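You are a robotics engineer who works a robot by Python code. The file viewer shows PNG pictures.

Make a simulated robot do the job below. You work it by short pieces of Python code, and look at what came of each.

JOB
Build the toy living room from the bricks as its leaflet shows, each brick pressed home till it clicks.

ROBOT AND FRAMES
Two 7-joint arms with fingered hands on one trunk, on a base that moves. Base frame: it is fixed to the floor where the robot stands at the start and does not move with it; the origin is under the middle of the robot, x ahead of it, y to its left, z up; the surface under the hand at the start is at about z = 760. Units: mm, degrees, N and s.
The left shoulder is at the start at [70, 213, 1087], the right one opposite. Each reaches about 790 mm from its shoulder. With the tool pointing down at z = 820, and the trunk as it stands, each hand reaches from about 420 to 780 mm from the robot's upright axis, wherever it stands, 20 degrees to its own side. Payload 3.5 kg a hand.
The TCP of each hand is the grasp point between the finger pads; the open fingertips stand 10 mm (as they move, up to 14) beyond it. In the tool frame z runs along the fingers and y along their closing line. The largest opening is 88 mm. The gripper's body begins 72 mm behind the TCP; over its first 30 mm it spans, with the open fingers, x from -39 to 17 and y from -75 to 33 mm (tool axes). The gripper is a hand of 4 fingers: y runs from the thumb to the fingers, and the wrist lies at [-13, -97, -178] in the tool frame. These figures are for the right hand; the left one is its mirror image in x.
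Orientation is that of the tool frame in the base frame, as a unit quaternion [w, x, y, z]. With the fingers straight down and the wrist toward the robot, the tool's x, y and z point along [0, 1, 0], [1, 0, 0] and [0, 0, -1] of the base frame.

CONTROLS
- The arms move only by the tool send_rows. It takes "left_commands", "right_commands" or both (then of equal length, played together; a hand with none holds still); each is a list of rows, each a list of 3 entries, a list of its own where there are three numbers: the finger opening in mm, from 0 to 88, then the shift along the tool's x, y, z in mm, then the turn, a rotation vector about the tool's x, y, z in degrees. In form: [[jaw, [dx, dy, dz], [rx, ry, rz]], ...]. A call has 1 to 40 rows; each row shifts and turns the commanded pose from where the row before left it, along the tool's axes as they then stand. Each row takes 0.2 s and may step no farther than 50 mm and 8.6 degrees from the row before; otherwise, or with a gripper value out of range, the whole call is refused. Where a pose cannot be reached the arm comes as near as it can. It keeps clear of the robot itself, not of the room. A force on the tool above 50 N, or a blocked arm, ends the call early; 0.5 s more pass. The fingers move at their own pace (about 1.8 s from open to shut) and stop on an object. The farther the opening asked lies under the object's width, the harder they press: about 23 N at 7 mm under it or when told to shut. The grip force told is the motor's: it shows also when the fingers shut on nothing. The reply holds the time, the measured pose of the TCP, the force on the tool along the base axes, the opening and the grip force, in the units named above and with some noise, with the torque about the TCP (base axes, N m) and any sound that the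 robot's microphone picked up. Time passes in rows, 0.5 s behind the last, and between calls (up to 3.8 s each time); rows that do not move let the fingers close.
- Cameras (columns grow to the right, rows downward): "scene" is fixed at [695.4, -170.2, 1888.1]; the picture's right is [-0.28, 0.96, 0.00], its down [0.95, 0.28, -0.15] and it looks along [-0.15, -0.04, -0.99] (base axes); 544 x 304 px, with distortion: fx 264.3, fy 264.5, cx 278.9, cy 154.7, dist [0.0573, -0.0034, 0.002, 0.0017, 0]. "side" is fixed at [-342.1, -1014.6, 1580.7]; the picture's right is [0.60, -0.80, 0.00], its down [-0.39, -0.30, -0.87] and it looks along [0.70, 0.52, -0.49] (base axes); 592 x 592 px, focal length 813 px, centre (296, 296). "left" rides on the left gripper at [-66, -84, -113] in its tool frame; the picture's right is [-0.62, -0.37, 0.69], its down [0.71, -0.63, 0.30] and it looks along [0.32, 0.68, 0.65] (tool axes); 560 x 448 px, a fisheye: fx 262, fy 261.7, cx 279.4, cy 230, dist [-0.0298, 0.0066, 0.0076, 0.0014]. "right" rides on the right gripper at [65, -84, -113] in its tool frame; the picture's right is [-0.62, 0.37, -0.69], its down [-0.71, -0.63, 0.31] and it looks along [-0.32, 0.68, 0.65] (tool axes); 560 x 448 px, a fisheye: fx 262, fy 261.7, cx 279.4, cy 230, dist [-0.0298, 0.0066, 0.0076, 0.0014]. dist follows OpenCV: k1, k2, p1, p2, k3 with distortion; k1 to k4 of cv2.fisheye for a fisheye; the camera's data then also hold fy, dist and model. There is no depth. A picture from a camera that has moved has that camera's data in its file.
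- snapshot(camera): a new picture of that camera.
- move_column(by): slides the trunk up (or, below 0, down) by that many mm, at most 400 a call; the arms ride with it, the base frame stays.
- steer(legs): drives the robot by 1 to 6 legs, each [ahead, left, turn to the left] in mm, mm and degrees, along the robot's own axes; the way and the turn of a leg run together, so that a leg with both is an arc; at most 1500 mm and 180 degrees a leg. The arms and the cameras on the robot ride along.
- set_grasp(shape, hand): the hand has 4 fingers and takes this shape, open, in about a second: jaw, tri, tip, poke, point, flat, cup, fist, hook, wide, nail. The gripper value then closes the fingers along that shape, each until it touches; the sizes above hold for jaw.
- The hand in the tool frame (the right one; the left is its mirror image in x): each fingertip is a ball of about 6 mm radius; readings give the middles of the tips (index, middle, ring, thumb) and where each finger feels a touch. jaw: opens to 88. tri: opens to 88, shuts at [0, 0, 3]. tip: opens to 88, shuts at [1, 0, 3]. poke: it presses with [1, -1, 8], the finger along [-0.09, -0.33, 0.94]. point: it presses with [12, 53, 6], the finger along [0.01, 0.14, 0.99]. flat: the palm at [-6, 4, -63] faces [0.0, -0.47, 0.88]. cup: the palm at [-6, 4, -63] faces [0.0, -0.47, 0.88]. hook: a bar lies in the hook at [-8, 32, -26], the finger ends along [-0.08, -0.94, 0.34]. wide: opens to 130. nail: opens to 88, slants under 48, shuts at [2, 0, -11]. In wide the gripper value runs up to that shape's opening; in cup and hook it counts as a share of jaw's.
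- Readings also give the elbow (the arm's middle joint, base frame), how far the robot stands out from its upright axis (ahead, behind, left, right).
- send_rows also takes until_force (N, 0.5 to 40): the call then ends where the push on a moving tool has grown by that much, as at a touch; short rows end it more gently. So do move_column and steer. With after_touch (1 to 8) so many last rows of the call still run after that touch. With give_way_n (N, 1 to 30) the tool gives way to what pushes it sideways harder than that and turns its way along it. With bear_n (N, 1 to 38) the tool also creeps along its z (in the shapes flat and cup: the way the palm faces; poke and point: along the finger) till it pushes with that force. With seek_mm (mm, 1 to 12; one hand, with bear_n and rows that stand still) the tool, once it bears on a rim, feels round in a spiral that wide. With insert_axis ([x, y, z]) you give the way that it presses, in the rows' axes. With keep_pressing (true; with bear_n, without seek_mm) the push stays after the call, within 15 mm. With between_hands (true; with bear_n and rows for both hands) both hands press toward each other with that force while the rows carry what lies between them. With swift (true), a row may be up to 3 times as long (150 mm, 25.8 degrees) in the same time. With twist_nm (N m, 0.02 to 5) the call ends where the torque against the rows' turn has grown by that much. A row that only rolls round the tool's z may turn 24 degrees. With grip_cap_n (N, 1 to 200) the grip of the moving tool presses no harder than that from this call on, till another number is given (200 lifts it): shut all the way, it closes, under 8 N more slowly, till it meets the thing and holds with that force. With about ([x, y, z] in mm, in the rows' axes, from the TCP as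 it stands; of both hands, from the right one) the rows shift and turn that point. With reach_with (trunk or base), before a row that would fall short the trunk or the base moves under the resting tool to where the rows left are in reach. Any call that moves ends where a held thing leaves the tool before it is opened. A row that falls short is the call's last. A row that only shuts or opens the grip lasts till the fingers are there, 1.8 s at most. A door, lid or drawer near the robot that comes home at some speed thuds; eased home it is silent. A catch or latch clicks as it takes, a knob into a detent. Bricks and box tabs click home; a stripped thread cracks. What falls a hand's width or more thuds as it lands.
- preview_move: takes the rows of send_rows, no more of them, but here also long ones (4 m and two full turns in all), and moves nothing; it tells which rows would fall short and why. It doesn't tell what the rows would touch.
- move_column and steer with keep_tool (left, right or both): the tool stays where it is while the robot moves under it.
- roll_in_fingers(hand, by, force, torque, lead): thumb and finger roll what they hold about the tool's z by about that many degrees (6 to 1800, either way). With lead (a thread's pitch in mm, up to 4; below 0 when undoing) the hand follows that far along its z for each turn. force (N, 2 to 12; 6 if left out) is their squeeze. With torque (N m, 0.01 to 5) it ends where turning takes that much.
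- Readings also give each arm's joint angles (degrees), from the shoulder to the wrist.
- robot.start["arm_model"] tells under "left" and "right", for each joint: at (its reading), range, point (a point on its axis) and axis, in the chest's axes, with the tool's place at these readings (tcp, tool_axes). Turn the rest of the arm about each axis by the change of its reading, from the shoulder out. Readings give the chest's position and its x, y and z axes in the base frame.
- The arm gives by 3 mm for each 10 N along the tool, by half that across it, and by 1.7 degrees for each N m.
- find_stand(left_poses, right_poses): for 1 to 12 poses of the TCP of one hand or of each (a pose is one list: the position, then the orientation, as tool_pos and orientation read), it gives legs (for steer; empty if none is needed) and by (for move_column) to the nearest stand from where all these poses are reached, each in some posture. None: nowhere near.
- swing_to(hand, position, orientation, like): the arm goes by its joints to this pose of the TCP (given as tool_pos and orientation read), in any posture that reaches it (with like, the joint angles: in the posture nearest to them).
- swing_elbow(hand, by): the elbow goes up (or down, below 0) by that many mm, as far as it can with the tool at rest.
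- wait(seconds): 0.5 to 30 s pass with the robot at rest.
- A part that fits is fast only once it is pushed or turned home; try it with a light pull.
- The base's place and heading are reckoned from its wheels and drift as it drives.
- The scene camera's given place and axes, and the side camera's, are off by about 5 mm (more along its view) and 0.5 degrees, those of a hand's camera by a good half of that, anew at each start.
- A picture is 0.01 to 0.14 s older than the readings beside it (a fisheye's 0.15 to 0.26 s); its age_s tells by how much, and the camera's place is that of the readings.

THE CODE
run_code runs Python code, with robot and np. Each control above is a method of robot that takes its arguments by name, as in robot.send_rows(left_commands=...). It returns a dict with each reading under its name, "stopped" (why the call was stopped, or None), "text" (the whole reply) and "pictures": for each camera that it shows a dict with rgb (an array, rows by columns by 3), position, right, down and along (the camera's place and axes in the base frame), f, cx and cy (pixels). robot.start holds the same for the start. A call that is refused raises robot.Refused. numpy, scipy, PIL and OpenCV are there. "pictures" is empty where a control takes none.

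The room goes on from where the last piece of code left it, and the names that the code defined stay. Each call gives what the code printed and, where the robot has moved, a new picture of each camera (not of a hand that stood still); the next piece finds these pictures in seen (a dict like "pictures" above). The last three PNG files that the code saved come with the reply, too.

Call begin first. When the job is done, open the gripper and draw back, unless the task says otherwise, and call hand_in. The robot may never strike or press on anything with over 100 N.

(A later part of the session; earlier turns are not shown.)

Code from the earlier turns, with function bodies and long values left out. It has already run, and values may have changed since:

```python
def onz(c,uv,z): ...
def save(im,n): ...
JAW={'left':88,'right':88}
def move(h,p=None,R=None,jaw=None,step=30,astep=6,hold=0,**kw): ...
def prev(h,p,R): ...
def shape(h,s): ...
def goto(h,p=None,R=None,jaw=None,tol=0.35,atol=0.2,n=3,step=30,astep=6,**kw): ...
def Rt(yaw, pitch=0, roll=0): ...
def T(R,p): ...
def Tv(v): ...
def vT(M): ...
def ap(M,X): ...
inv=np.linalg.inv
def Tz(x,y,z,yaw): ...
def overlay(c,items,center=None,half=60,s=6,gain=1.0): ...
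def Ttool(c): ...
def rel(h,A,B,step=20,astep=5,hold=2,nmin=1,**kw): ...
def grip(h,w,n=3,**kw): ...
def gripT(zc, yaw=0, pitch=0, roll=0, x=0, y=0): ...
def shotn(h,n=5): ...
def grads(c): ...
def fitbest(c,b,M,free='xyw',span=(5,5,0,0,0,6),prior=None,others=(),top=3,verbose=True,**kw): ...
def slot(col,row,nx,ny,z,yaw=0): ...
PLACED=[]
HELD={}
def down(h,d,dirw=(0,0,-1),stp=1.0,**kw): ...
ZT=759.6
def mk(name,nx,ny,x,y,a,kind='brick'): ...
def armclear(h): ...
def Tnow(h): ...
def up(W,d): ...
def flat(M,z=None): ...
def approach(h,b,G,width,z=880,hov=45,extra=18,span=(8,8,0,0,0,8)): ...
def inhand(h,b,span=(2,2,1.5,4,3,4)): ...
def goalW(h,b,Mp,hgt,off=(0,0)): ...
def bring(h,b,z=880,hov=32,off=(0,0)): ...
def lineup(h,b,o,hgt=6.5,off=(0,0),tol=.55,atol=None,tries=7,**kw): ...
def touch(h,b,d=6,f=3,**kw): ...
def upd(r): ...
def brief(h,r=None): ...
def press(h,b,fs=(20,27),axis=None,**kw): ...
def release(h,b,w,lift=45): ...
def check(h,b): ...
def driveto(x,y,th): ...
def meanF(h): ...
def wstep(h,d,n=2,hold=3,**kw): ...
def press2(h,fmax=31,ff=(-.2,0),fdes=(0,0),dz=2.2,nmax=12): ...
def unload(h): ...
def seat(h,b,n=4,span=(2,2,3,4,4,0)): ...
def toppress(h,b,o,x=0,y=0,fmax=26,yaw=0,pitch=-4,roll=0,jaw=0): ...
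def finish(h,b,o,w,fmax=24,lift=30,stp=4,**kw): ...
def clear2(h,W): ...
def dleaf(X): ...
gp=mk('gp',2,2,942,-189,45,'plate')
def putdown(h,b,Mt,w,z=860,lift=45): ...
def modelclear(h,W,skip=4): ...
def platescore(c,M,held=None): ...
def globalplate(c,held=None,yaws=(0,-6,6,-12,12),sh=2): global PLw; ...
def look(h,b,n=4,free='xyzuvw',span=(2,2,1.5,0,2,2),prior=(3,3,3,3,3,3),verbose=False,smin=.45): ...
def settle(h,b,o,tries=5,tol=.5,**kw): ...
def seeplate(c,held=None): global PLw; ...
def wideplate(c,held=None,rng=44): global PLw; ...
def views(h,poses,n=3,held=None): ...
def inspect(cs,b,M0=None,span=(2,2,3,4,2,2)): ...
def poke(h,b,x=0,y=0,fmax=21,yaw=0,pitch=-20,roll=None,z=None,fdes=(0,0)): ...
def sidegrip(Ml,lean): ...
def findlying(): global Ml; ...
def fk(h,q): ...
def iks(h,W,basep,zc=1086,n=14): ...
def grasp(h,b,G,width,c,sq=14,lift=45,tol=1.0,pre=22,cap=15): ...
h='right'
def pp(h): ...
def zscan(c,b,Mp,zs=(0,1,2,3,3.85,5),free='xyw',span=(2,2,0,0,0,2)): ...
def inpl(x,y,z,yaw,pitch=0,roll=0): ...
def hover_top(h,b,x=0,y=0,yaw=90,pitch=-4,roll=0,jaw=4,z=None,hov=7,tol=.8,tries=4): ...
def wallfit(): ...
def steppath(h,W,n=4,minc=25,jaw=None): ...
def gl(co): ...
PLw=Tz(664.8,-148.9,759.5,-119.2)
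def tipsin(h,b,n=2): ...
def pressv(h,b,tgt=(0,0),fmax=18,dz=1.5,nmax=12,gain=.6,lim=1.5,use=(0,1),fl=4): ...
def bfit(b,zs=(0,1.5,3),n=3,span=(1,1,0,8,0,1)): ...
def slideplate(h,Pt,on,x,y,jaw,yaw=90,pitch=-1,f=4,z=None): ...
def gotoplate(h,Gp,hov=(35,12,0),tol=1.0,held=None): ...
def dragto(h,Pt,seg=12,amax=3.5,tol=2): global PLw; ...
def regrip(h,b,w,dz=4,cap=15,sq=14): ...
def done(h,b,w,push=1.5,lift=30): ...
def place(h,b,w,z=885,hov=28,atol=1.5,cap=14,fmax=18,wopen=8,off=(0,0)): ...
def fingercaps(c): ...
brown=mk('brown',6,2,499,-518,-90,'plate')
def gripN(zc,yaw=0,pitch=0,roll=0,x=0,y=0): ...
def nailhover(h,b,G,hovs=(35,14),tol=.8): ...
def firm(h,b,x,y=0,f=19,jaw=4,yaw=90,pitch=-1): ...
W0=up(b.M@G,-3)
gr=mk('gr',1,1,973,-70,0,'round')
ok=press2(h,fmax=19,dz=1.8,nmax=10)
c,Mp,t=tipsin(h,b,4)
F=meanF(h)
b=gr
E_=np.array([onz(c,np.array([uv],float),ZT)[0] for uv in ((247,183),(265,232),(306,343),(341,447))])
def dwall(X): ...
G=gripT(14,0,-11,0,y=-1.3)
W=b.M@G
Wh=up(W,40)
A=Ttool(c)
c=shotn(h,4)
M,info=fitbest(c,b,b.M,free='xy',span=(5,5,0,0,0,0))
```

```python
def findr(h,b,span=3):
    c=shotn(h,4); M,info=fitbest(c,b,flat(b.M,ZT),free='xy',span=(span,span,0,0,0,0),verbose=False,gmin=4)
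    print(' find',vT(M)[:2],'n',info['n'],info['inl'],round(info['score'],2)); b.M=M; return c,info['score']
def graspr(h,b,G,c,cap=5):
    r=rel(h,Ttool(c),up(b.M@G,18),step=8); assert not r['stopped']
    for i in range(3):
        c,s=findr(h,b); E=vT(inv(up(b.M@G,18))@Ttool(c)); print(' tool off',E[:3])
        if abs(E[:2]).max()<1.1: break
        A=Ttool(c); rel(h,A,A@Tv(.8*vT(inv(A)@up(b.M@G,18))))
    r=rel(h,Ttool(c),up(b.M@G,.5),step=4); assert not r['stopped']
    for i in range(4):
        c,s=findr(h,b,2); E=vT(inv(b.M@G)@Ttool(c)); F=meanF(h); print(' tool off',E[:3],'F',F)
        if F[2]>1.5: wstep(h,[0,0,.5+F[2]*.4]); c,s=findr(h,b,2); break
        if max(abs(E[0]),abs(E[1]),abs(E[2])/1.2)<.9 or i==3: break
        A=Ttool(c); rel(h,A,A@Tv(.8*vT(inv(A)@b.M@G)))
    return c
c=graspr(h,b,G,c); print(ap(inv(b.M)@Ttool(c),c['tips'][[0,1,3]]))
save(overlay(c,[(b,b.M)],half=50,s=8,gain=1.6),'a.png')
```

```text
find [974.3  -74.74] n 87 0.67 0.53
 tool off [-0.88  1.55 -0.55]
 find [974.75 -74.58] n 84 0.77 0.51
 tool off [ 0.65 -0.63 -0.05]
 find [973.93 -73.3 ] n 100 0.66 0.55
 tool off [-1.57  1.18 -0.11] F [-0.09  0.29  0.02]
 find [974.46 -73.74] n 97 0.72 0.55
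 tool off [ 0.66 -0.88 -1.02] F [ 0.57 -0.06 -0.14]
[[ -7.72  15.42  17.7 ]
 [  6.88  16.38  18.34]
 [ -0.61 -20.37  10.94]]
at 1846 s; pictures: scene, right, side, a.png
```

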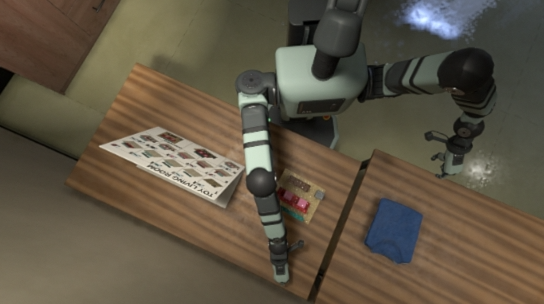

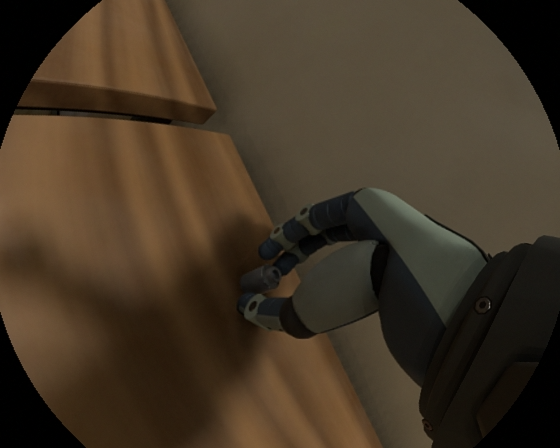

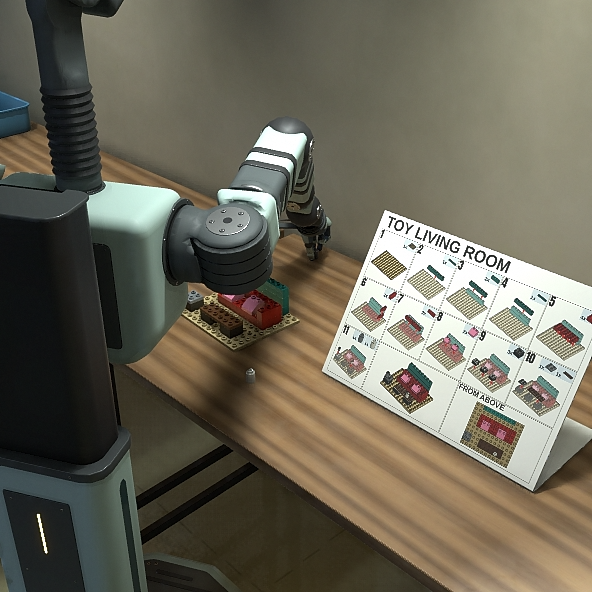

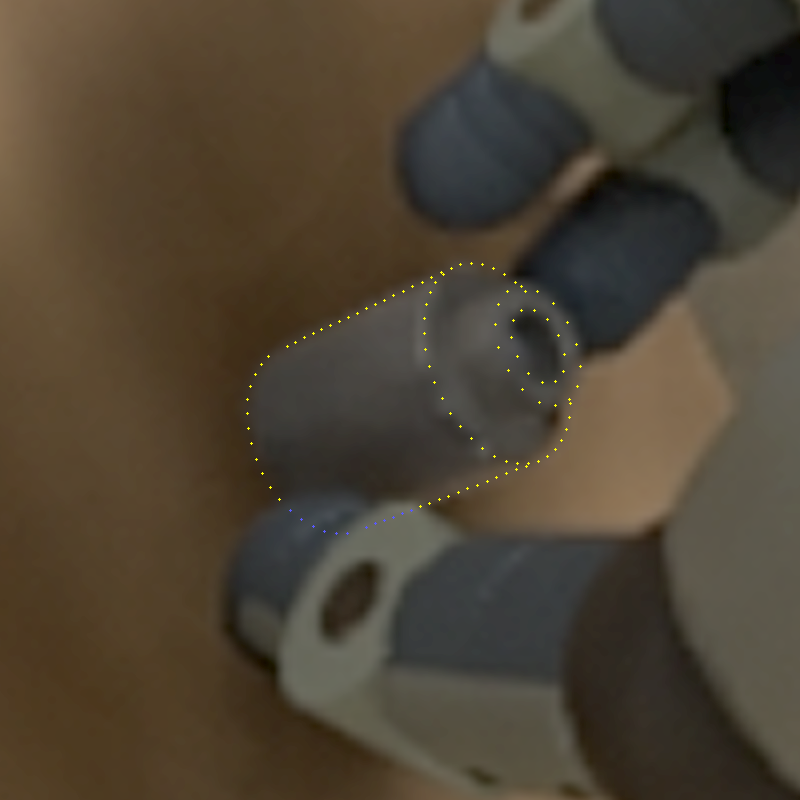

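```python
wstep(h,b.M[:3,:3]@np.array([.4,.8,-1.3]),hold=2); c,s=findr(h,b,2); print(ap(inv(b.M)@Ttool(c),c['tips'][[0,1,3]]).ravel())
grip(h,17,3); grip(h,0,7,grip_cap_n=5); brief(h); HELD[h]=inv(Ttool(c))@b.M
down(h,-20,stp=5); grip(h,0,3); brief(h)
def inhandr(h,b,span=(2,2,1.5,8,8,0)):
    c=shotn(h,6); M,info=fitbest(c,b,Ttool(c)@HELD[h],free='xyzuv',span=span,prior=(2,2,2,6,6,4),gmin=4); Bn=inv(Ttool(c))@M
    print(' slip',vT(inv(HELD[h])@Bn),'tips',ap(inv(Bn),c['tips'][[0,1,3]]).ravel()); HELD[h]=Bn; return c,M
o=inhandr(h,b)
save(overlay(o[0],[(b,o[1])],half=50,s=8,gain=1.6),'a.png')
```

```text
find [973.5  -73.82] n 95 0.65 0.56
[ -7.07  18.01  15.1    7.53  18.97  15.74   0.04 -17.78   8.34]
 t 1850.3 p [973.9, -74.0, 774.7] F [0.03, 0.11, 0.26] w 10.0 g 4.4 tips [7.3, 9.9, 4.0] [0.5, -11.9, 1.7] touch [[5.4, 6.5, 3.5], [-4.4, 6.9, 3.1], None, [-0.2, -6.9, 3.2]]
 t 1852.2 p [974.2, -73.1, 797.2] F [-0.07, 0.0, -0.35] w 9.9 g 4.5 tips [7.3, 9.9, 4.0] [0.5, -11.9, 1.7] touch [[4.8, 6.9, 3.4], [-4.7, 6.8, 3.8], None, [-0.3, -6.6, 3.0]]
gr n 59 inl 0.85 rms 0.32 score 0.585 sd [0.54 0.9  0.88 1.09 0.78]
 slip [ 0.73  2.9  -1.99  1.72  0.07  0.  ] tips [ -8.04   8.35  14.57   5.97   8.77  15.52  -1.28 -13.56  13.44]
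at 1852 s; pictures: scene, right, side, a.png
```

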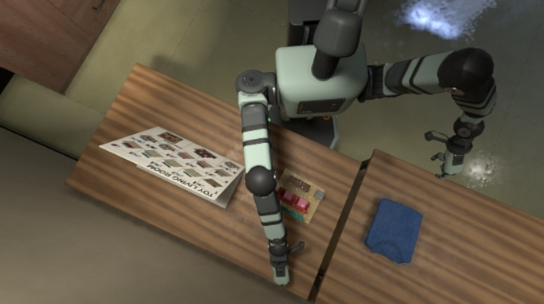

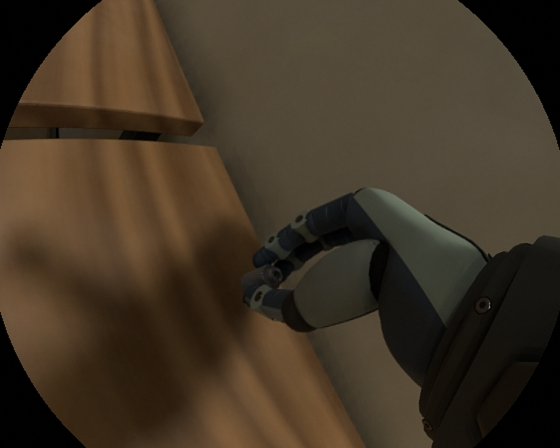

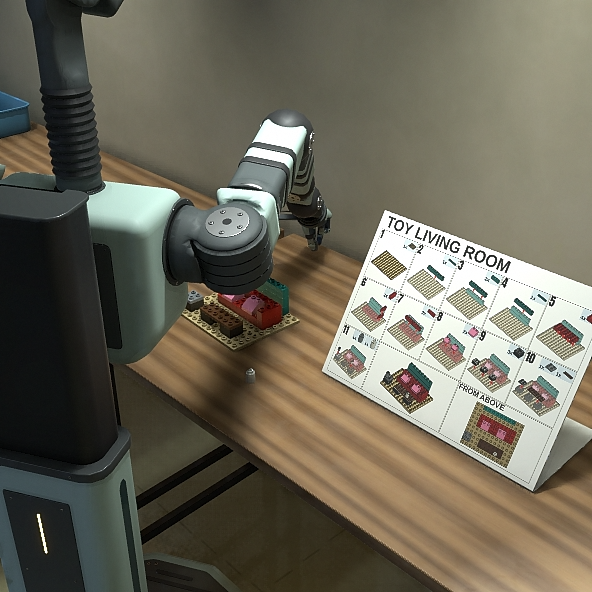

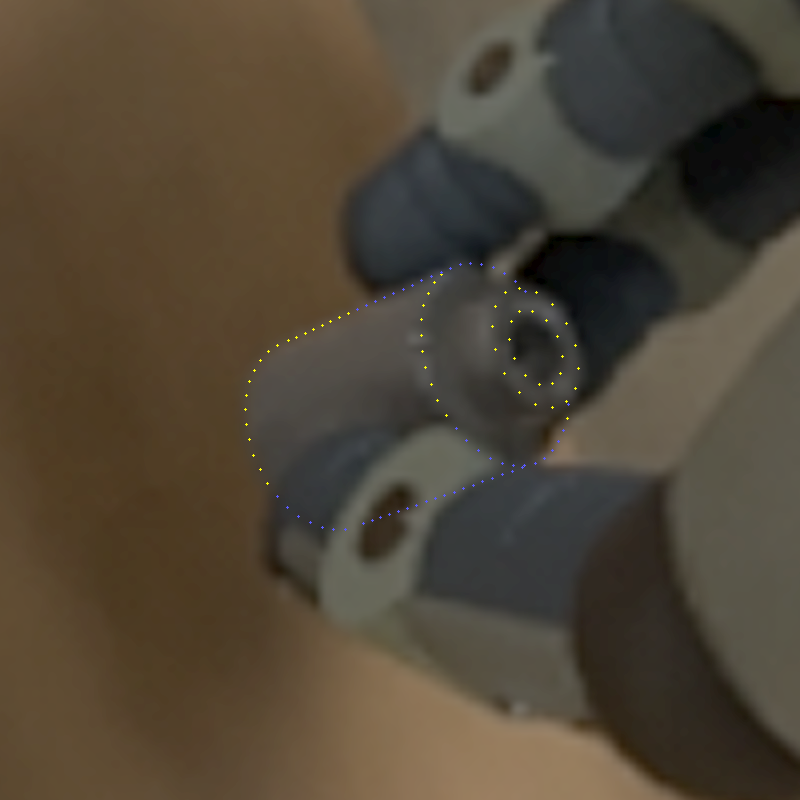

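```python
def touchaxis(h,n=5):
    P=[]
    for i in range(n):
        t=grip(h,JAW[h],1).get(h+'_touch')
        if t and all(t[k] is not None for k in (0,1,3)): P.append([t[0],t[1],t[3]])
    P=np.mean(np.array(P,float),0); A_=2*(P[1:,:2]-P[0,:2]); c_=np.linalg.solve(A_,(P[1:,:2]**2).sum(1)-(P[0,:2]**2).sum()); return np.array([c_[0],c_[1],P[:,2].mean()]),np.linalg.norm(P[0,:2]-c_)
def lookr(h,b,n=5,zfix=None,ax=None):
    c=shotn(h,n); Bg=HELD[h]; Mp,ip=seeplate(c,(b,Ttool(c)@Bg)); oth=[(k,Mp@k.goal) for k in PLACED]
    M,info=fitbest(c,b,Ttool(c)@Bg,free='xyzuv',span=(1,1,1.5,4,4,0),prior=(2,2,2,4,4,3),others=oth,verbose=False,top=2,gmin=4)
    d=ap(M,[0,0,12])-c['position']; d/=np.linalg.norm(d); Gm=Mp@b.goal; s=0
    if zfix is not None: s=(zfix-ap(inv(Gm),M[:3,3])[2])/(Gm[:3,2]@d)
    elif ax is not None:
        q=ap(inv(M),ap(Ttool(c),ax))[:2]; dl=(M[:3,:3].T@d)[:2]; s=q@dl/(dl@dl)
    M=M.copy(); M[:3,3]+=s*d; Bn=inv(Ttool(c))@M; err=vT(inv(Gm)@M)
    print(' err',err[:5],'shift',round(s,1),'slip',vT(inv(Bg)@Bn)[:5].round(1),'| n',info['n'],info['inl'],round(info['score'],2),'| pl',ip['studs'][0],ip['ps']); HELD[h]=Bn
    return c,M,Mp,err
def liner(h,b,o,hgt,ax,tol=.45,tries=6):
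    for i in range(tries):
        c,M,Mp,err=o; e=err[:3]-[0,0,hgt]
        if abs(e[:2]).max()<tol and abs(e[2])<1.3 and abs(err[3:5]).max()<2: return o,True
        A=Ttool(c); d=vT(inv(A)@Mp@Tz(0,0,hgt,0)@b.goal@Tz(0,0,0,err[5])@inv(HELD[h])); g=1 if np.linalg.norm(e)>2 else .75
        r=rel(h,A,A@Tv(d*g),step=6,astep=2.5); o=lookr(h,b,ax=ax)
    return o,False
ax,rr=touchaxis(h); print(ax,rr)
b.goal=slot(0,8,1,1,25.6,45)
r=move(h,[930,-60,825],step=14); Wg=goalW(h,b,PLw,25); print(vT(Wg)[:3])
r=move(h,[760,25,835],Wg[:3,:3],step=16,astep=3)
r=goto(h,Wg[:3,3],Wg[:3,:3],n=1,tol=3,atol=1,step=14); print(r['right_joint angles'])
o=lookr(h,b,ax=ax); o,ok=liner(h,b,o,7,ax); print(ok)
save(overlay(o[0],[(b,o[1]),(gp,o[2]@gp.goal,(0,255,0))],half=50,s=8,gain=1.6),'a.png')
```

```text
[-0.24  0.76  3.07] 7.7249638443649795
[637.13  -4.42 833.14]
  off [ 3.2 -1.1 -3.1] [-0.22 -0.34  0.12]
[125.5, -13.6, 53.1, 125.8, 59.4, 34.0, 34.3]
 err [-3.11 -3.1  24.81  0.05  0.86] shift -2.6 slip [-0.6 -0.9  0.7 -0.1  0.9] | n 55 0.85 0.63 | pl 17 1.0
  plate search
   [(1.0, 0, 0), (0.85, 1, 0)]
 err [ 0.04 -0.13  7.22 -2.34  1.23] shift -1.8 slip [-0.3 -0.4  1.  -2.3  0.9] | n 49 0.59 0.49 | pl 15 1.0
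  plate search
code21:49: RuntimeWarning: Mean of empty slice.
  M,info=plate_refine(c,M,others=oth); m=info['ms'][0]; ol=(m[4]<2); info['outline']=(int(ol.sum()),round(float((abs(info['r'][ol])<.8).mean()),2)); info['studs']=(len(Q),n)
numpy/_core/_methods.py:144: RuntimeWarning: invalid value encountered in scalar divide
  ret = ret.dtype.type(ret / rcount)
   [(1.0, 0, 0), (0.85, 1, 0)]
 err [-0.53  1.33  6.86  2.99 -1.05] shift -0.9 slip [ 0.5  0.8 -0.7  3.7 -1.7] | n 55 0.87 0.53 | pl 15 1.0
 err [ 0.9   0.25  6.39  0.53 -1.25] shift -0.4 slip [ 0.1 -0.  -0.2 -0.3 -0.6] | n 57 0.86 0.52 | pl 16 1.0
 err [ 0.2  -0.3   6.44 -0.35 -0.43] shift -0.6 slip [ 0.  -0.   0.  -0.2 -0.1] | n 57 0.84 0.55 | pl 16 1.0
True
at 1864 s; pictures: scene, right, side, a.png
```

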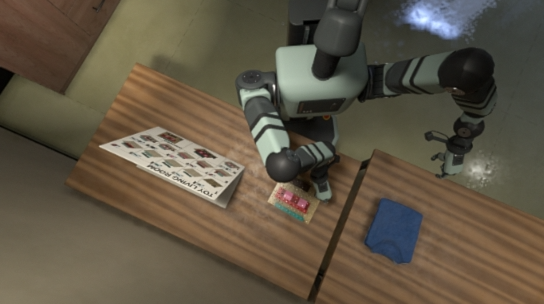

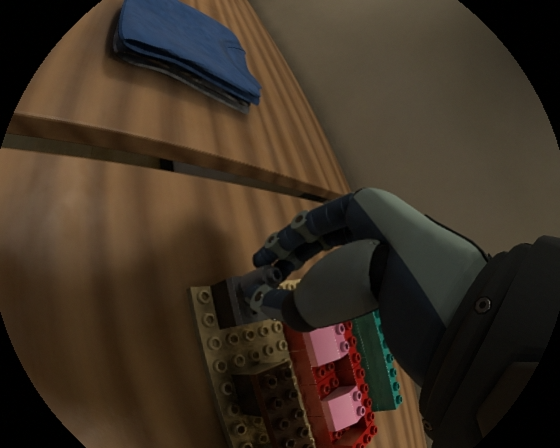

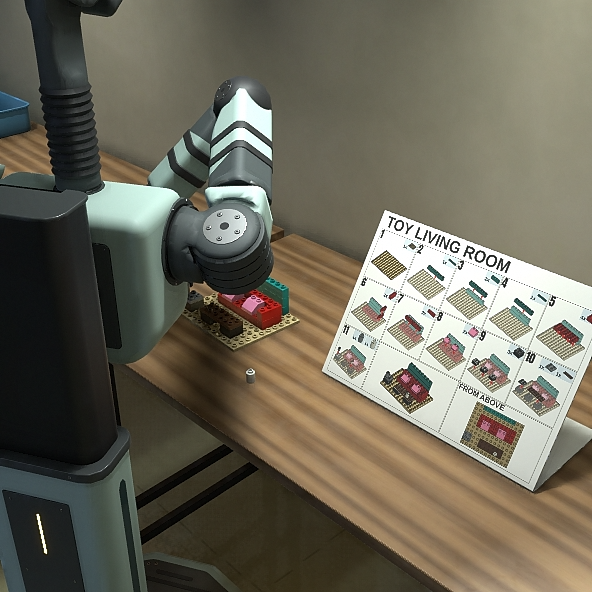

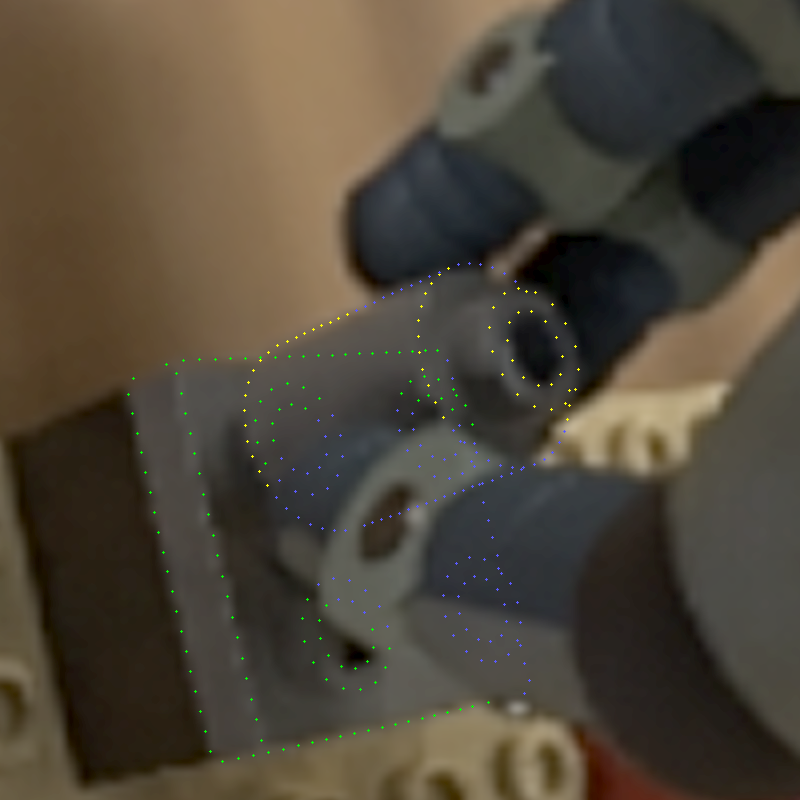

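```python
r=down(h,7,until_force=1.8); grip(h,0,2); brief(h); o=lookr(h,b,ax=ax)
c,M,Mp,err=o
Mg,info=fitbest(c,gp,Mp@gp.goal,free='xy',span=(1,1,0,0,0,0),others=[(b,M)],gmin=4); print(vT(inv(Mp@gp.goal)@Mg))
save(overlay(o[0],[(b,o[1]),(gp,o[2]@gp.goal,(0,255,0))],half=50,s=8,gain=1.8),'a.png')
save(overlay(o[0],[],center=ap(M,[0,0,9.6]),half=50,s=8,gain=1.8),'b.png')
```

```text
[stopped: stopped in row 6 (right hand): the force on the tool changed by as much as was asked; the comma ]
 t 1866.2 p [637.4, -4.7, 812.9] F [0.12, -0.13, 0.07] w 10.0 g 4.7 tips [6.8, 10.8, 2.6] [0.5, -11.9, 1.7] touch [[5.0, 7.3, 3.4], [-4.5, 7.2, 2.1], None, [0.6, -6.4, 3.1]]
 err [-0.16 -0.57  3.6   0.09  0.4 ] shift -2.0 slip [-0.   0.  -0.   0.3  0.7] | n 55 0.84 0.54 | pl 16 0.98
gp n 70 inl 0.87 rms 0.27 score 0.535 sd [0.11 0.1 ]
[-0.02  0.23  0.   -0.   -0.   -0.  ]
at 1866 s; pictures: scene, right, side, a.png, b.png
```

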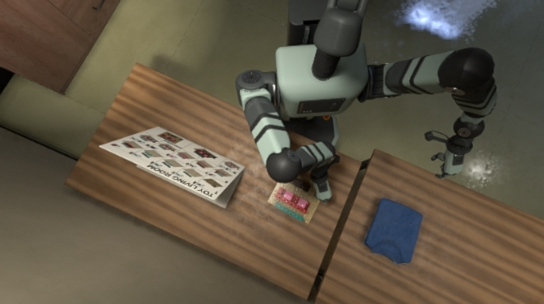

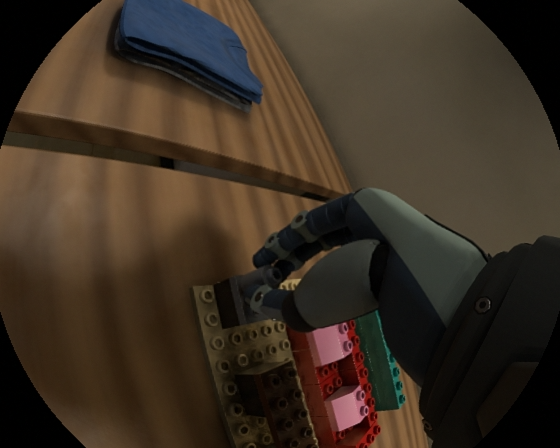

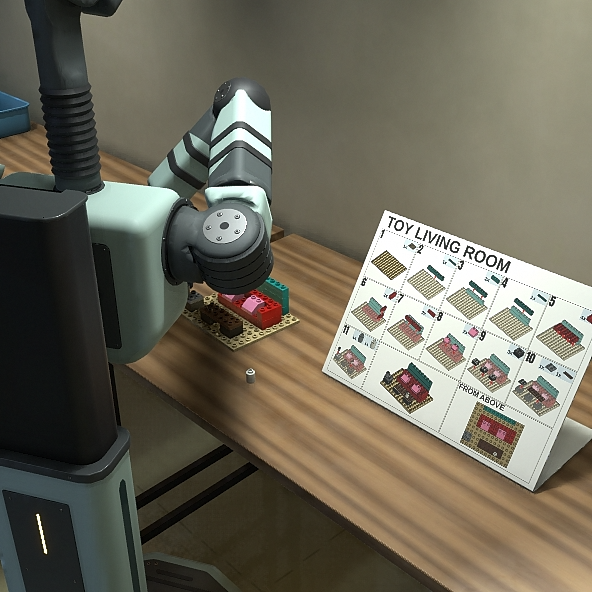

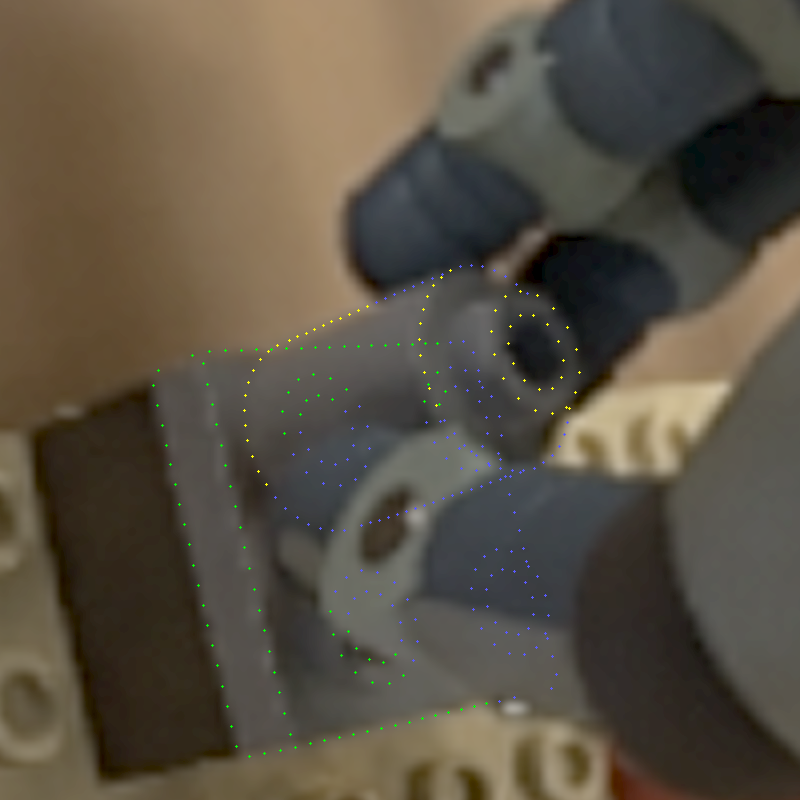

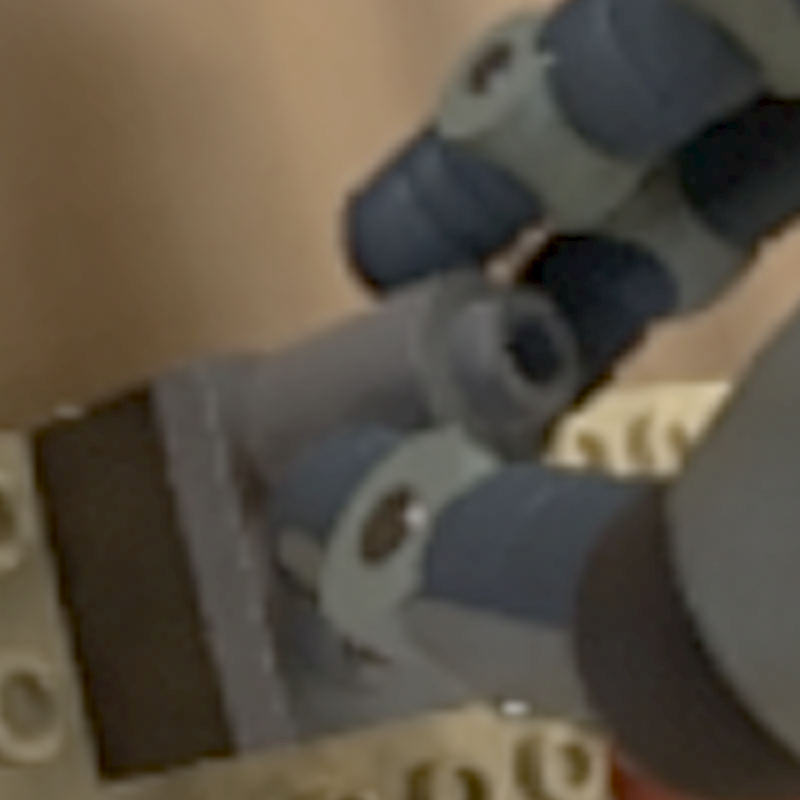

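```python
def pressr(h,b,o,ax,fmax=8,dz=1.0,nmax=9,bias=(0,0)):
    for i in range(nmax):
        c,M,Mp,err=o; F=meanF(h); Rb=(Mp@b.goal)[:3,:3]; mid=ap(inv(Mp@b.goal)@M,[0,0,0 if err[2]>2.6 else 12])[:2]-bias
        lat=np.clip(-.6*mid,-.6,.6); s=min(dz,max(0,(fmax+.5-F[2])*.35))
        if abs(mid).max()>.6 and err[2]>3.2: s=.3 if F[2]<1.5 else (0 if F[2]<3 else -.6)
        r=wstep(h,Rb@np.r_[lat,0]+[-.1*s,0,-s]); hd=r.get('heard'); print(' F',meanF(h),'step',lat.round(1),round(s,1)); o=lookr(h,b,ax=ax)
        if hd or r['stopped'] or meanF(h)[2]>fmax: break
    return 'click' in (hd or ''),o
ok,o=pressr(h,b,o,ax,bias=np.array([.15,.15])); print(ok); brief(h)
save(overlay(o[0],[(b,o[1]),(gp,o[2]@gp.goal,(0,255,0))],half=50,s=8,gain=1.8),'a.png')
```

```text
F [0.52 0.08 0.15] step [0.2 0.4] 0.3
 err [0.19 0.4  4.01 0.12 0.24] shift -2.2 slip [ 0.   0.  -0.   0.2 -0.1] | n 57 0.82 0.53 | pl 16 1.0
 F [0.01 1.02 2.69] step [-0.  -0.2] 1.0
  plate search
   [(1.0, 0, 0), (1.0, 2, 0)]
 err [ 0.1   1.2   3.29  1.12 -2.88] shift 0.7 slip [ 0.4  0.4  0.7  1.  -3. ] | n 58 0.84 0.51 | pl 15 1.0
 F [1.02 0.24 0.87] step [ 0.  -0.6] 0
 err [ 0.36  0.34  2.94  0.77 -1.95] shift -2.2 slip [-0.1 -0.1 -0.2 -0.3  0.8] | n 51 0.76 0.51 | pl 16 1.0
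 F [ 0.41 -0.05  2.79] step [-0.1 -0.1] 1.0
 err [ 0.6   0.36  2.46  1.31 -3.1 ] shift 1.3 slip [ 0.4  0.   0.2  0.4 -1.1] | n 62 0.74 0.51 | pl 16 1.0
 F [0.16 0.13 3.66] step [0.1 0. ] 1.0
 err [ 0.56  0.46  2.4   1.23 -3.16] shift 1.3 slip [-0.   0.   0.2 -0.  -0.1] | n 60 0.82 0.5 | pl 16 1.0
 F [0.75 0.28 3.57] step [ 0.2 -0. ] 1.0
  plate search
   [(1.0, 0, 0), (1.0, 2, 0)]
 err [ 0.65  0.5   0.99  0.99 -0.67] shift 0.0 slip [-0.6 -0.   0.1 -0.3  2.5] | n 60 0.73 0.54 | pl 15 1.0
 F [0.2  0.31 4.08] step [-0.2 -0.1] 1.0
  plate search
   [(1.0, 0, 0), (1.0, 2, 0)]
 err [ 0.32  0.22 -0.25 -0.33  0.38] shift -1.7 slip [-0.3 -0.3 -0.1 -1.4  1. ] | n 45 0.82 0.59 | pl 15 1.0
 F [1.2  0.62 3.68] step [-0.1 -0.1] 1.0
  plate search
   [(0.98, 0, 0), (0.85, 1, 0)]
 err [ 0.14 -0.27 -0.26 -0.23  0.17] shift -0.3 slip [ 0.1 -0.   0.  -0.  -0.2] | n 49 0.84 0.62 | pl 15 0.98
  HEARD click 1876.1
 F [0.84 0.07 5.  ] step [-0.   0.2] 1.0
  plate search
   [(1.0, 0, 0), (1.0, 2, 0)]
 err [ 0.52  0.39 -0.22  0.87 -1.37] shift -0.0 slip [ 0.3  0.3  0.9  1.3 -1.6] | n 52 0.87 0.56 | pl 15 1.0
True
 t 1876.1 p [638.7, -5.2, 806.4] F [0.84, 0.07, 5.0] w 10.3 g 5.3 tips [6.8, 10.8, 2.6] [0.8, -10.7, 1.8] touch [[4.6, 7.7, 2.8], [-4.8, 7.2, 2.9], None, [0.5, -6.6, 2.1]]
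at 1876 s; pictures: scene, right, side, a.png
```

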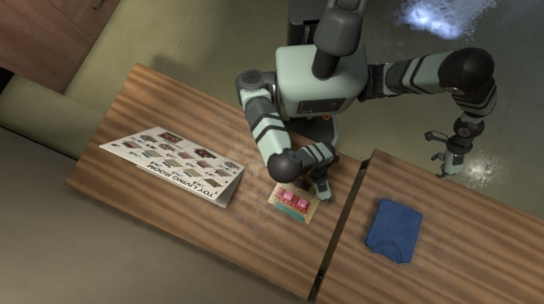

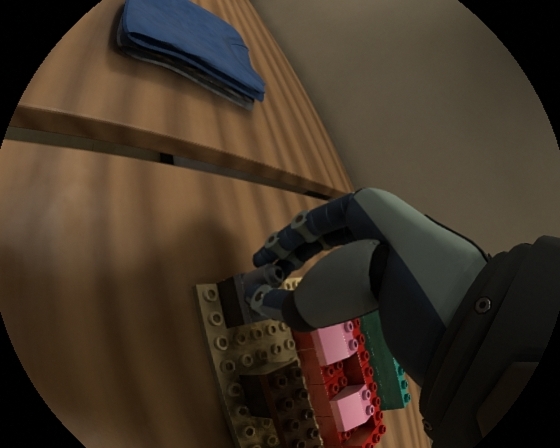

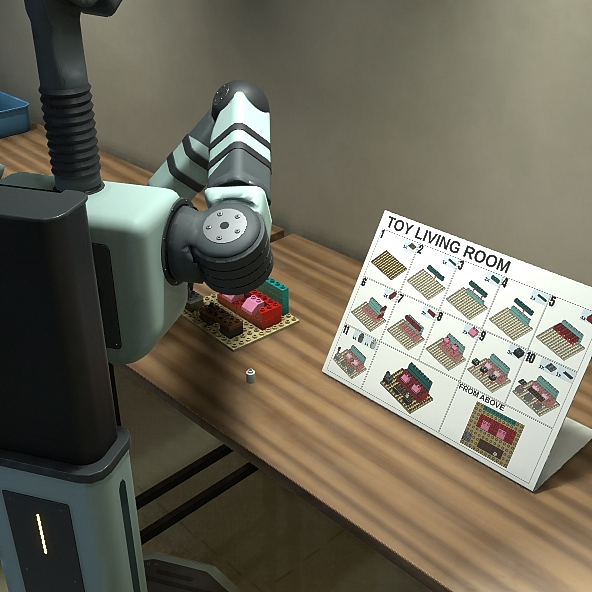

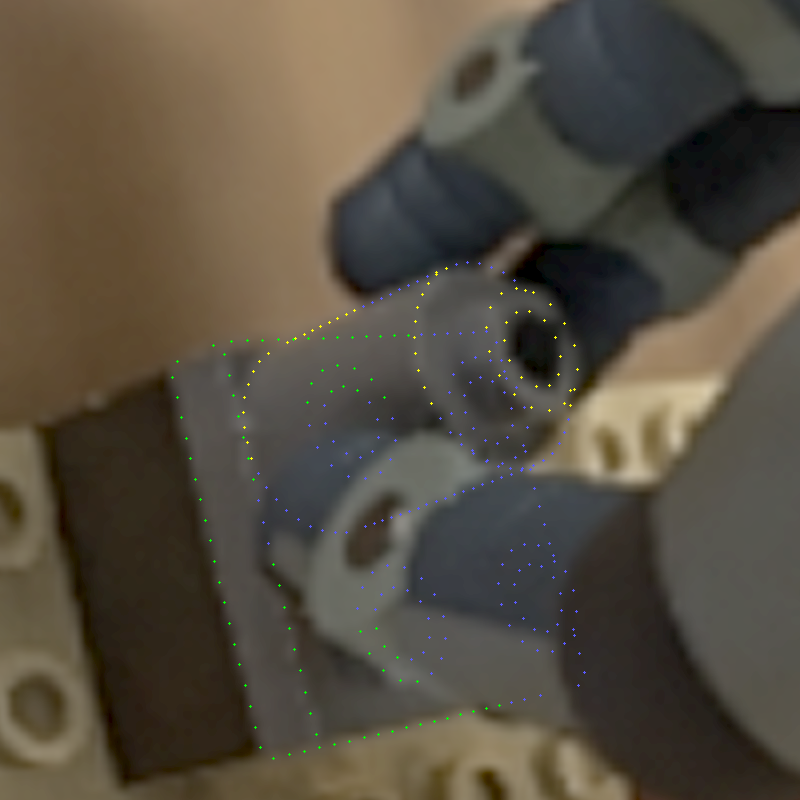

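```python
F=meanF(h); wstep(h,[F[0]*.2-.1,F[1]*.2,-1.0]); brief(h)
F=meanF(h); wstep(h,[F[0]*.2,F[1]*.2,max(0,F[2]-3)*.35]); brief(h)
grip(h,25,4); brief(h); down(h,-26,stp=3,until_force=3); HELD[h]=None; PLACED.append(b); down(h,-30,stp=10); grip(h,60,3)
cs=views(h,[(-110,-30,95,90,0),(-130,-40,95,130,0)],n=5)
inspect(cs,b,M0=b.goal,span=(1,1,2,4,4,0)); inspect(cs,gp,M0=gp.goal); print(vT(PLw))
save(np.hstack([overlay(c,[(b,b.goal)],center=np.array([-85,-52,38.]),half=50,s=7,gain=1.5) for c in cs]),'a.png')
```

```text
t 1877.2 p [637.5, -4.3, 804.4] F [1.03, -0.86, 6.07] w 10.9 g 5.1 tips [6.8, 10.8, 2.6] [-0.1, -12.0, 2.1] touch [[4.0, 6.7, 2.6], [-5.8, 6.4, 1.5], None, [-1.7, -7.2, 3.3]]
 t 1878.3 p [637.6, -4.9, 805.1] F [0.57, -0.25, 3.6] w 9.5 g 5.3 tips [8.5, 9.9, 3.5] [-0.1, -12.0, 2.1] touch [[4.5, 6.6, 3.1], [-5.1, 6.5, 3.3], None, [0.0, -6.6, 3.3]]
 t 1880.3 p [638.0, -4.6, 804.5] F [0.34, -0.37, 1.03] w 25.4 g 0.1 tips [7.3, 17.6, 3.3] [1.0, -19.6, 1.9] touch None
 INSPECT gr [-0.07 -0.45  0.28  0.18  0.76 20.58] n 186 0.83 0.53
 INSPECT gp [ 0.14 -0.26  0.15 -1.11  0.13  0.35] n 274 0.73 0.53
[ 675.08 -101.68  760.43   -0.11   -0.49 -102.33]
at 1890 s; pictures: scene, right, side, a.png
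```

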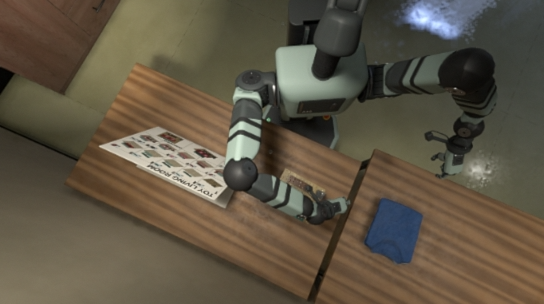

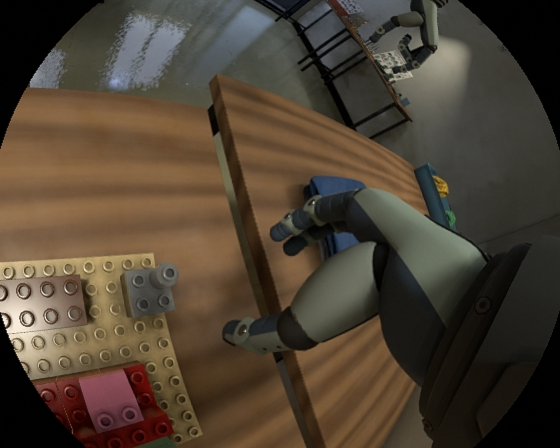

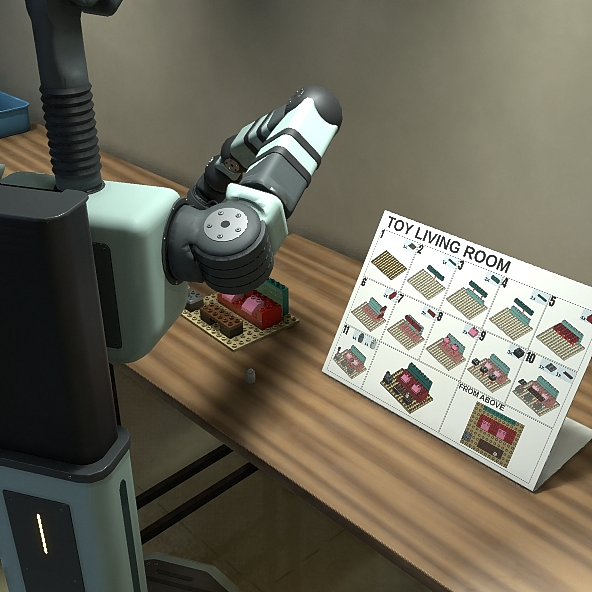

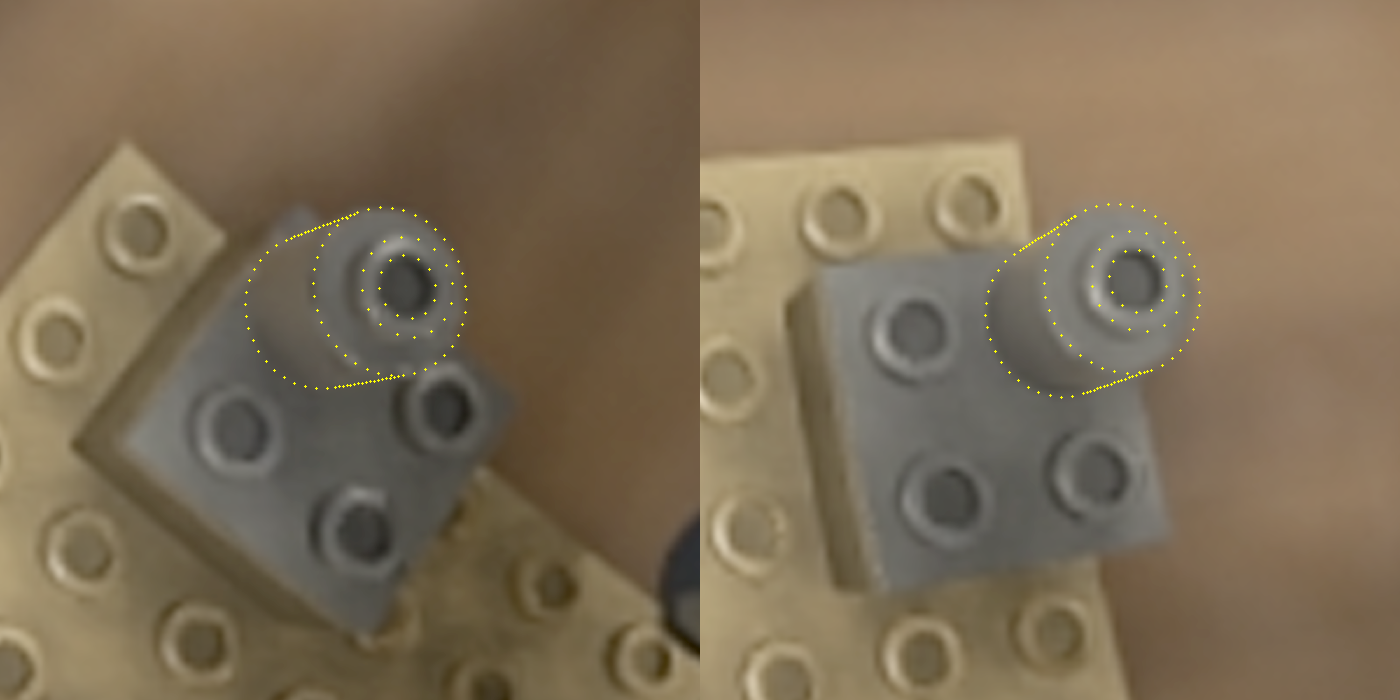

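```python
move(h,Tnow(h)[:3,3]*[1,1,0]+[0,0,905],step=20)
steppath(h,T(Rt(45),[680,-110,905]),3)
driveto(105,-85,20); driveto(105,-85,0)
wr=mk('wr',1,1,523,-262,30-90,'round'); b=wr; G=gripT(13.5,0,-4,0,y=-1.3); grip(h,24,3)
W=up(b.M@G,45); Wh=W.copy(); Wh[2,3]=900; steppath(h,Wh,2); steppath(h,W,1)
c=shotn(h,4); M,info=fitbest(c,b,b.M,free='xy',span=(14,14,0,0,0,0)); print(vT(M)); b.M=M
save(overlay(c,[(b,b.M)],half=50,s=8,gain=1.2),'a.png')
```

```text
step 0.33 [177. 163. 206. 227.] [125.6, 23.7, 51.9, 113.1, 20.7, -10.5, -68.4]
 step 0.67 [190. 165. 192. 195.] [130.9, 30.1, 50.4, 126.8, 29.1, 7.1, -46.4]
 step 1.0 [214. 190. 182. 188.] [136.9, 29.2, 49.0, 136.9, 41.8, 18.4, -15.7]
base [104.1, -82.5, 20.5] R [521.6, -20.6, 905.4] L [288.0, 407.8, 960.8] clear [328. 331. 332. 332.] [719. 825. 819. 759.]
base [104.0, -87.1, 0.1] R [519.0, -175.3, 904.2] L [452.8, 307.4, 960.8] clear [390. 329. 257. 205.] [655. 712. 646. 577.]
  off [-2.37 -1.98  0.7 ] [0.01 0.16 0.21]
 step 0.5 [396. 313. 237. 174.] [138.7, 43.4, 43.2, 139.7, 38.5, 18.8, -32.1]
 step 1.0 [405. 303. 221. 146.] [140.9, 57.3, 37.7, 139.2, 36.2, 16.6, -49.3]
 step 1.0 [355. 249. 180. 110.] [123.0, 56.6, 35.4, 135.2, 23.8, 28.6, -62.2]
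wr n 113 inl 0.72 rms 0.37 score 0.585 sd [0.1  0.13]
[ 526.09 -260.03  759.6     0.      0.    -60.  ]
at 1905 s; pictures: scene, right, left, side, a.png
```

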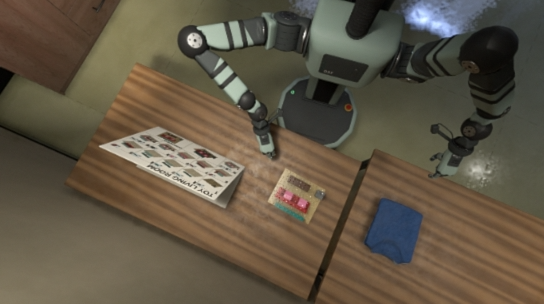

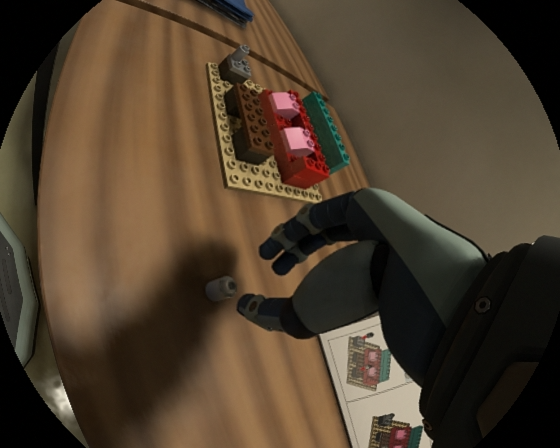

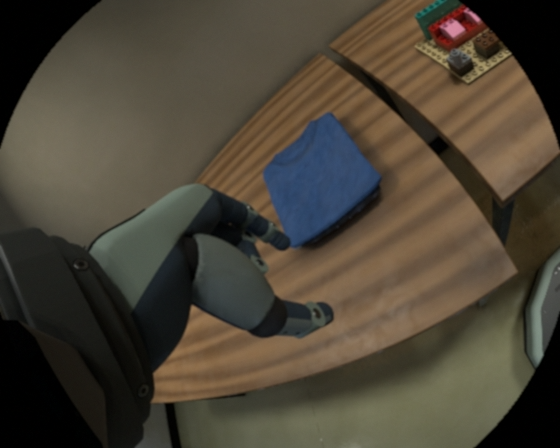

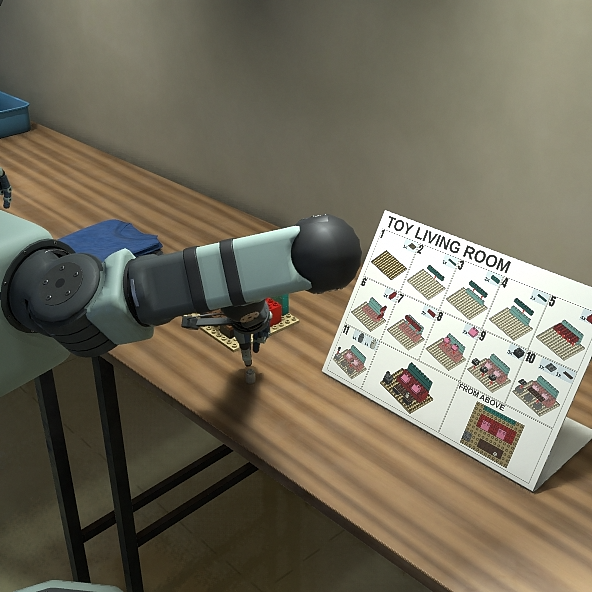

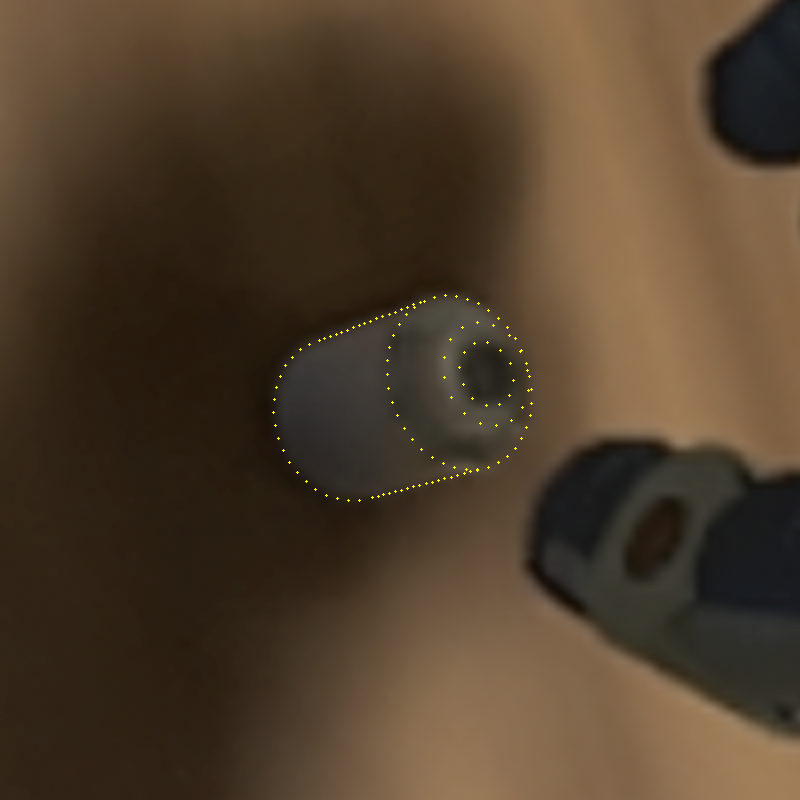

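```python
c=graspr(h,b,G,c); t=ap(inv(b.M)@Ttool(c),c['tips'][[0,1,3]]); print(t.ravel())
assert t[:,2].max()<17.5
grip(h,17,3); grip(h,0,7,grip_cap_n=5); brief(h); HELD[h]=inv(Ttool(c))@b.M
down(h,-20,stp=5); grip(h,0,3); brief(h)
o=inhandr(h,b); ax,rr=touchaxis(h); print(ax,rr)
b.goal=slot(8,8,1,1,25.6,45)
down(h,-58,stp=12); Wg=goalW(h,b,PLw,25); print(vT(Wg)[:3])
r=goto(h,Wg[:3,3],Wg[:3,:3],n=1,tol=3,atol=1,step=14); print(r['right_joint angles'])
o=lookr(h,b,ax=ax); o,ok=liner(h,b,o,7,ax); print(ok)
save(overlay(o[0],[(b,o[1]),(brown,o[2]@brown.goal,(0,255,0))],half=80,s=5,gain=1.6),'a.png')
```

```text
find [ 528.34 -259.33] n 89 0.82 0.66
 tool off [ 1.16 -0.35 -1.59]
 find [ 527.17 -260.29] n 94 0.74 0.63
 tool off [-0.23  0.61  0.88]
 find [ 526.83 -260.35] n 93 0.67 0.63
 tool off [ 0.93  0.43 -1.04] F [ 0.   -0.32  0.25]
 find [ 527.4  -259.64] n 105 0.75 0.63
 tool off [-0.05 -0.68 -1.21] F [ 0.11  0.27 -0.3 ]
 find [ 526.92 -259.73] n 102 0.75 0.6
 tool off [0.   0.66 1.18] F [0.85 0.25 0.08]
 find [ 527.42 -259.89] n 99 0.78 0.65
 tool off [ 0.3  -0.15 -1.38] F [-0.01 -0.21 -0.34]
[ -7.5   17.48  14.79   5.9   17.26  15.15  -0.3  -19.82  13.61]
 t 1913.5 p [526.1, -260.3, 777.0] F [-0.11, -0.07, 0.34] w 8.8 g 4.8 tips [7.4, 11.8, 3.2] [0.8, -11.4, 3.2] touch [[5.4, 7.2, 2.7], [-5.2, 8.2, 3.3], None, [-0.2, -5.3, 3.5]]
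 t 1915.4 p [525.8, -261.5, 795.2] F [0.28, -0.1, -0.02] w 7.5 g 4.3 tips [7.4, 11.8, 3.2] [0.8, -11.4, 3.2] touch [[4.9, 7.7, 3.6], [-4.0, 8.0, 2.9], None, [0.3, -5.8, 2.9]]
wr n 55 inl 0.85 rms 0.29 score 0.627 sd [0.49 0.76 0.96 0.88 0.65]
 slip [ 0.35  2.55 -1.43  0.69 -0.11 -0.03] tips [ -8.02   8.5   16.41   6.18   7.7   16.32  -1.42 -14.67  15.19]
[0.45 1.65 2.8 ] 7.7136428250682405
[ 608.34 -129.63  836.37]
[116.8, 22.6, 48.3, 112.2, 28.3, 19.7, -40.2]
 err [-1.41  0.88 26.47 -0.24  0.28] shift -2.5 slip [-1.3 -1.5  1.6  0.1  0.6] | n 57 0.91 0.68 | pl 36 1.0
 err [-0.06  0.99  6.93  1.05  1.38] shift -1.8 slip [-0.5  0.3  0.1  0.7  1.2] | n 58 0.91 0.74 | pl 30 0.98
 err [ 0.01 -0.56  7.53  0.22  1.08] shift -2.3 slip [-0.  -0.1  0.1 -0.   0.6] | n 56 0.88 0.7 | pl 29 0.97
 err [-0.29  0.87  6.86 -0.01 -0.03] shift -2.0 slip [ 0.   0.  -0.   0.1 -0.2] | n 56 0.88 0.72 | pl 29 0.99
 err [-0.43 -0.07  6.31  0.49 -0.61] shift -0.9 slip [ 0.1  0.1  0.   0.5 -0.6] | n 60 0.9 0.72 | pl 29 0.99
True
at 1925 s; pictures: scene, right, side, a.png
```

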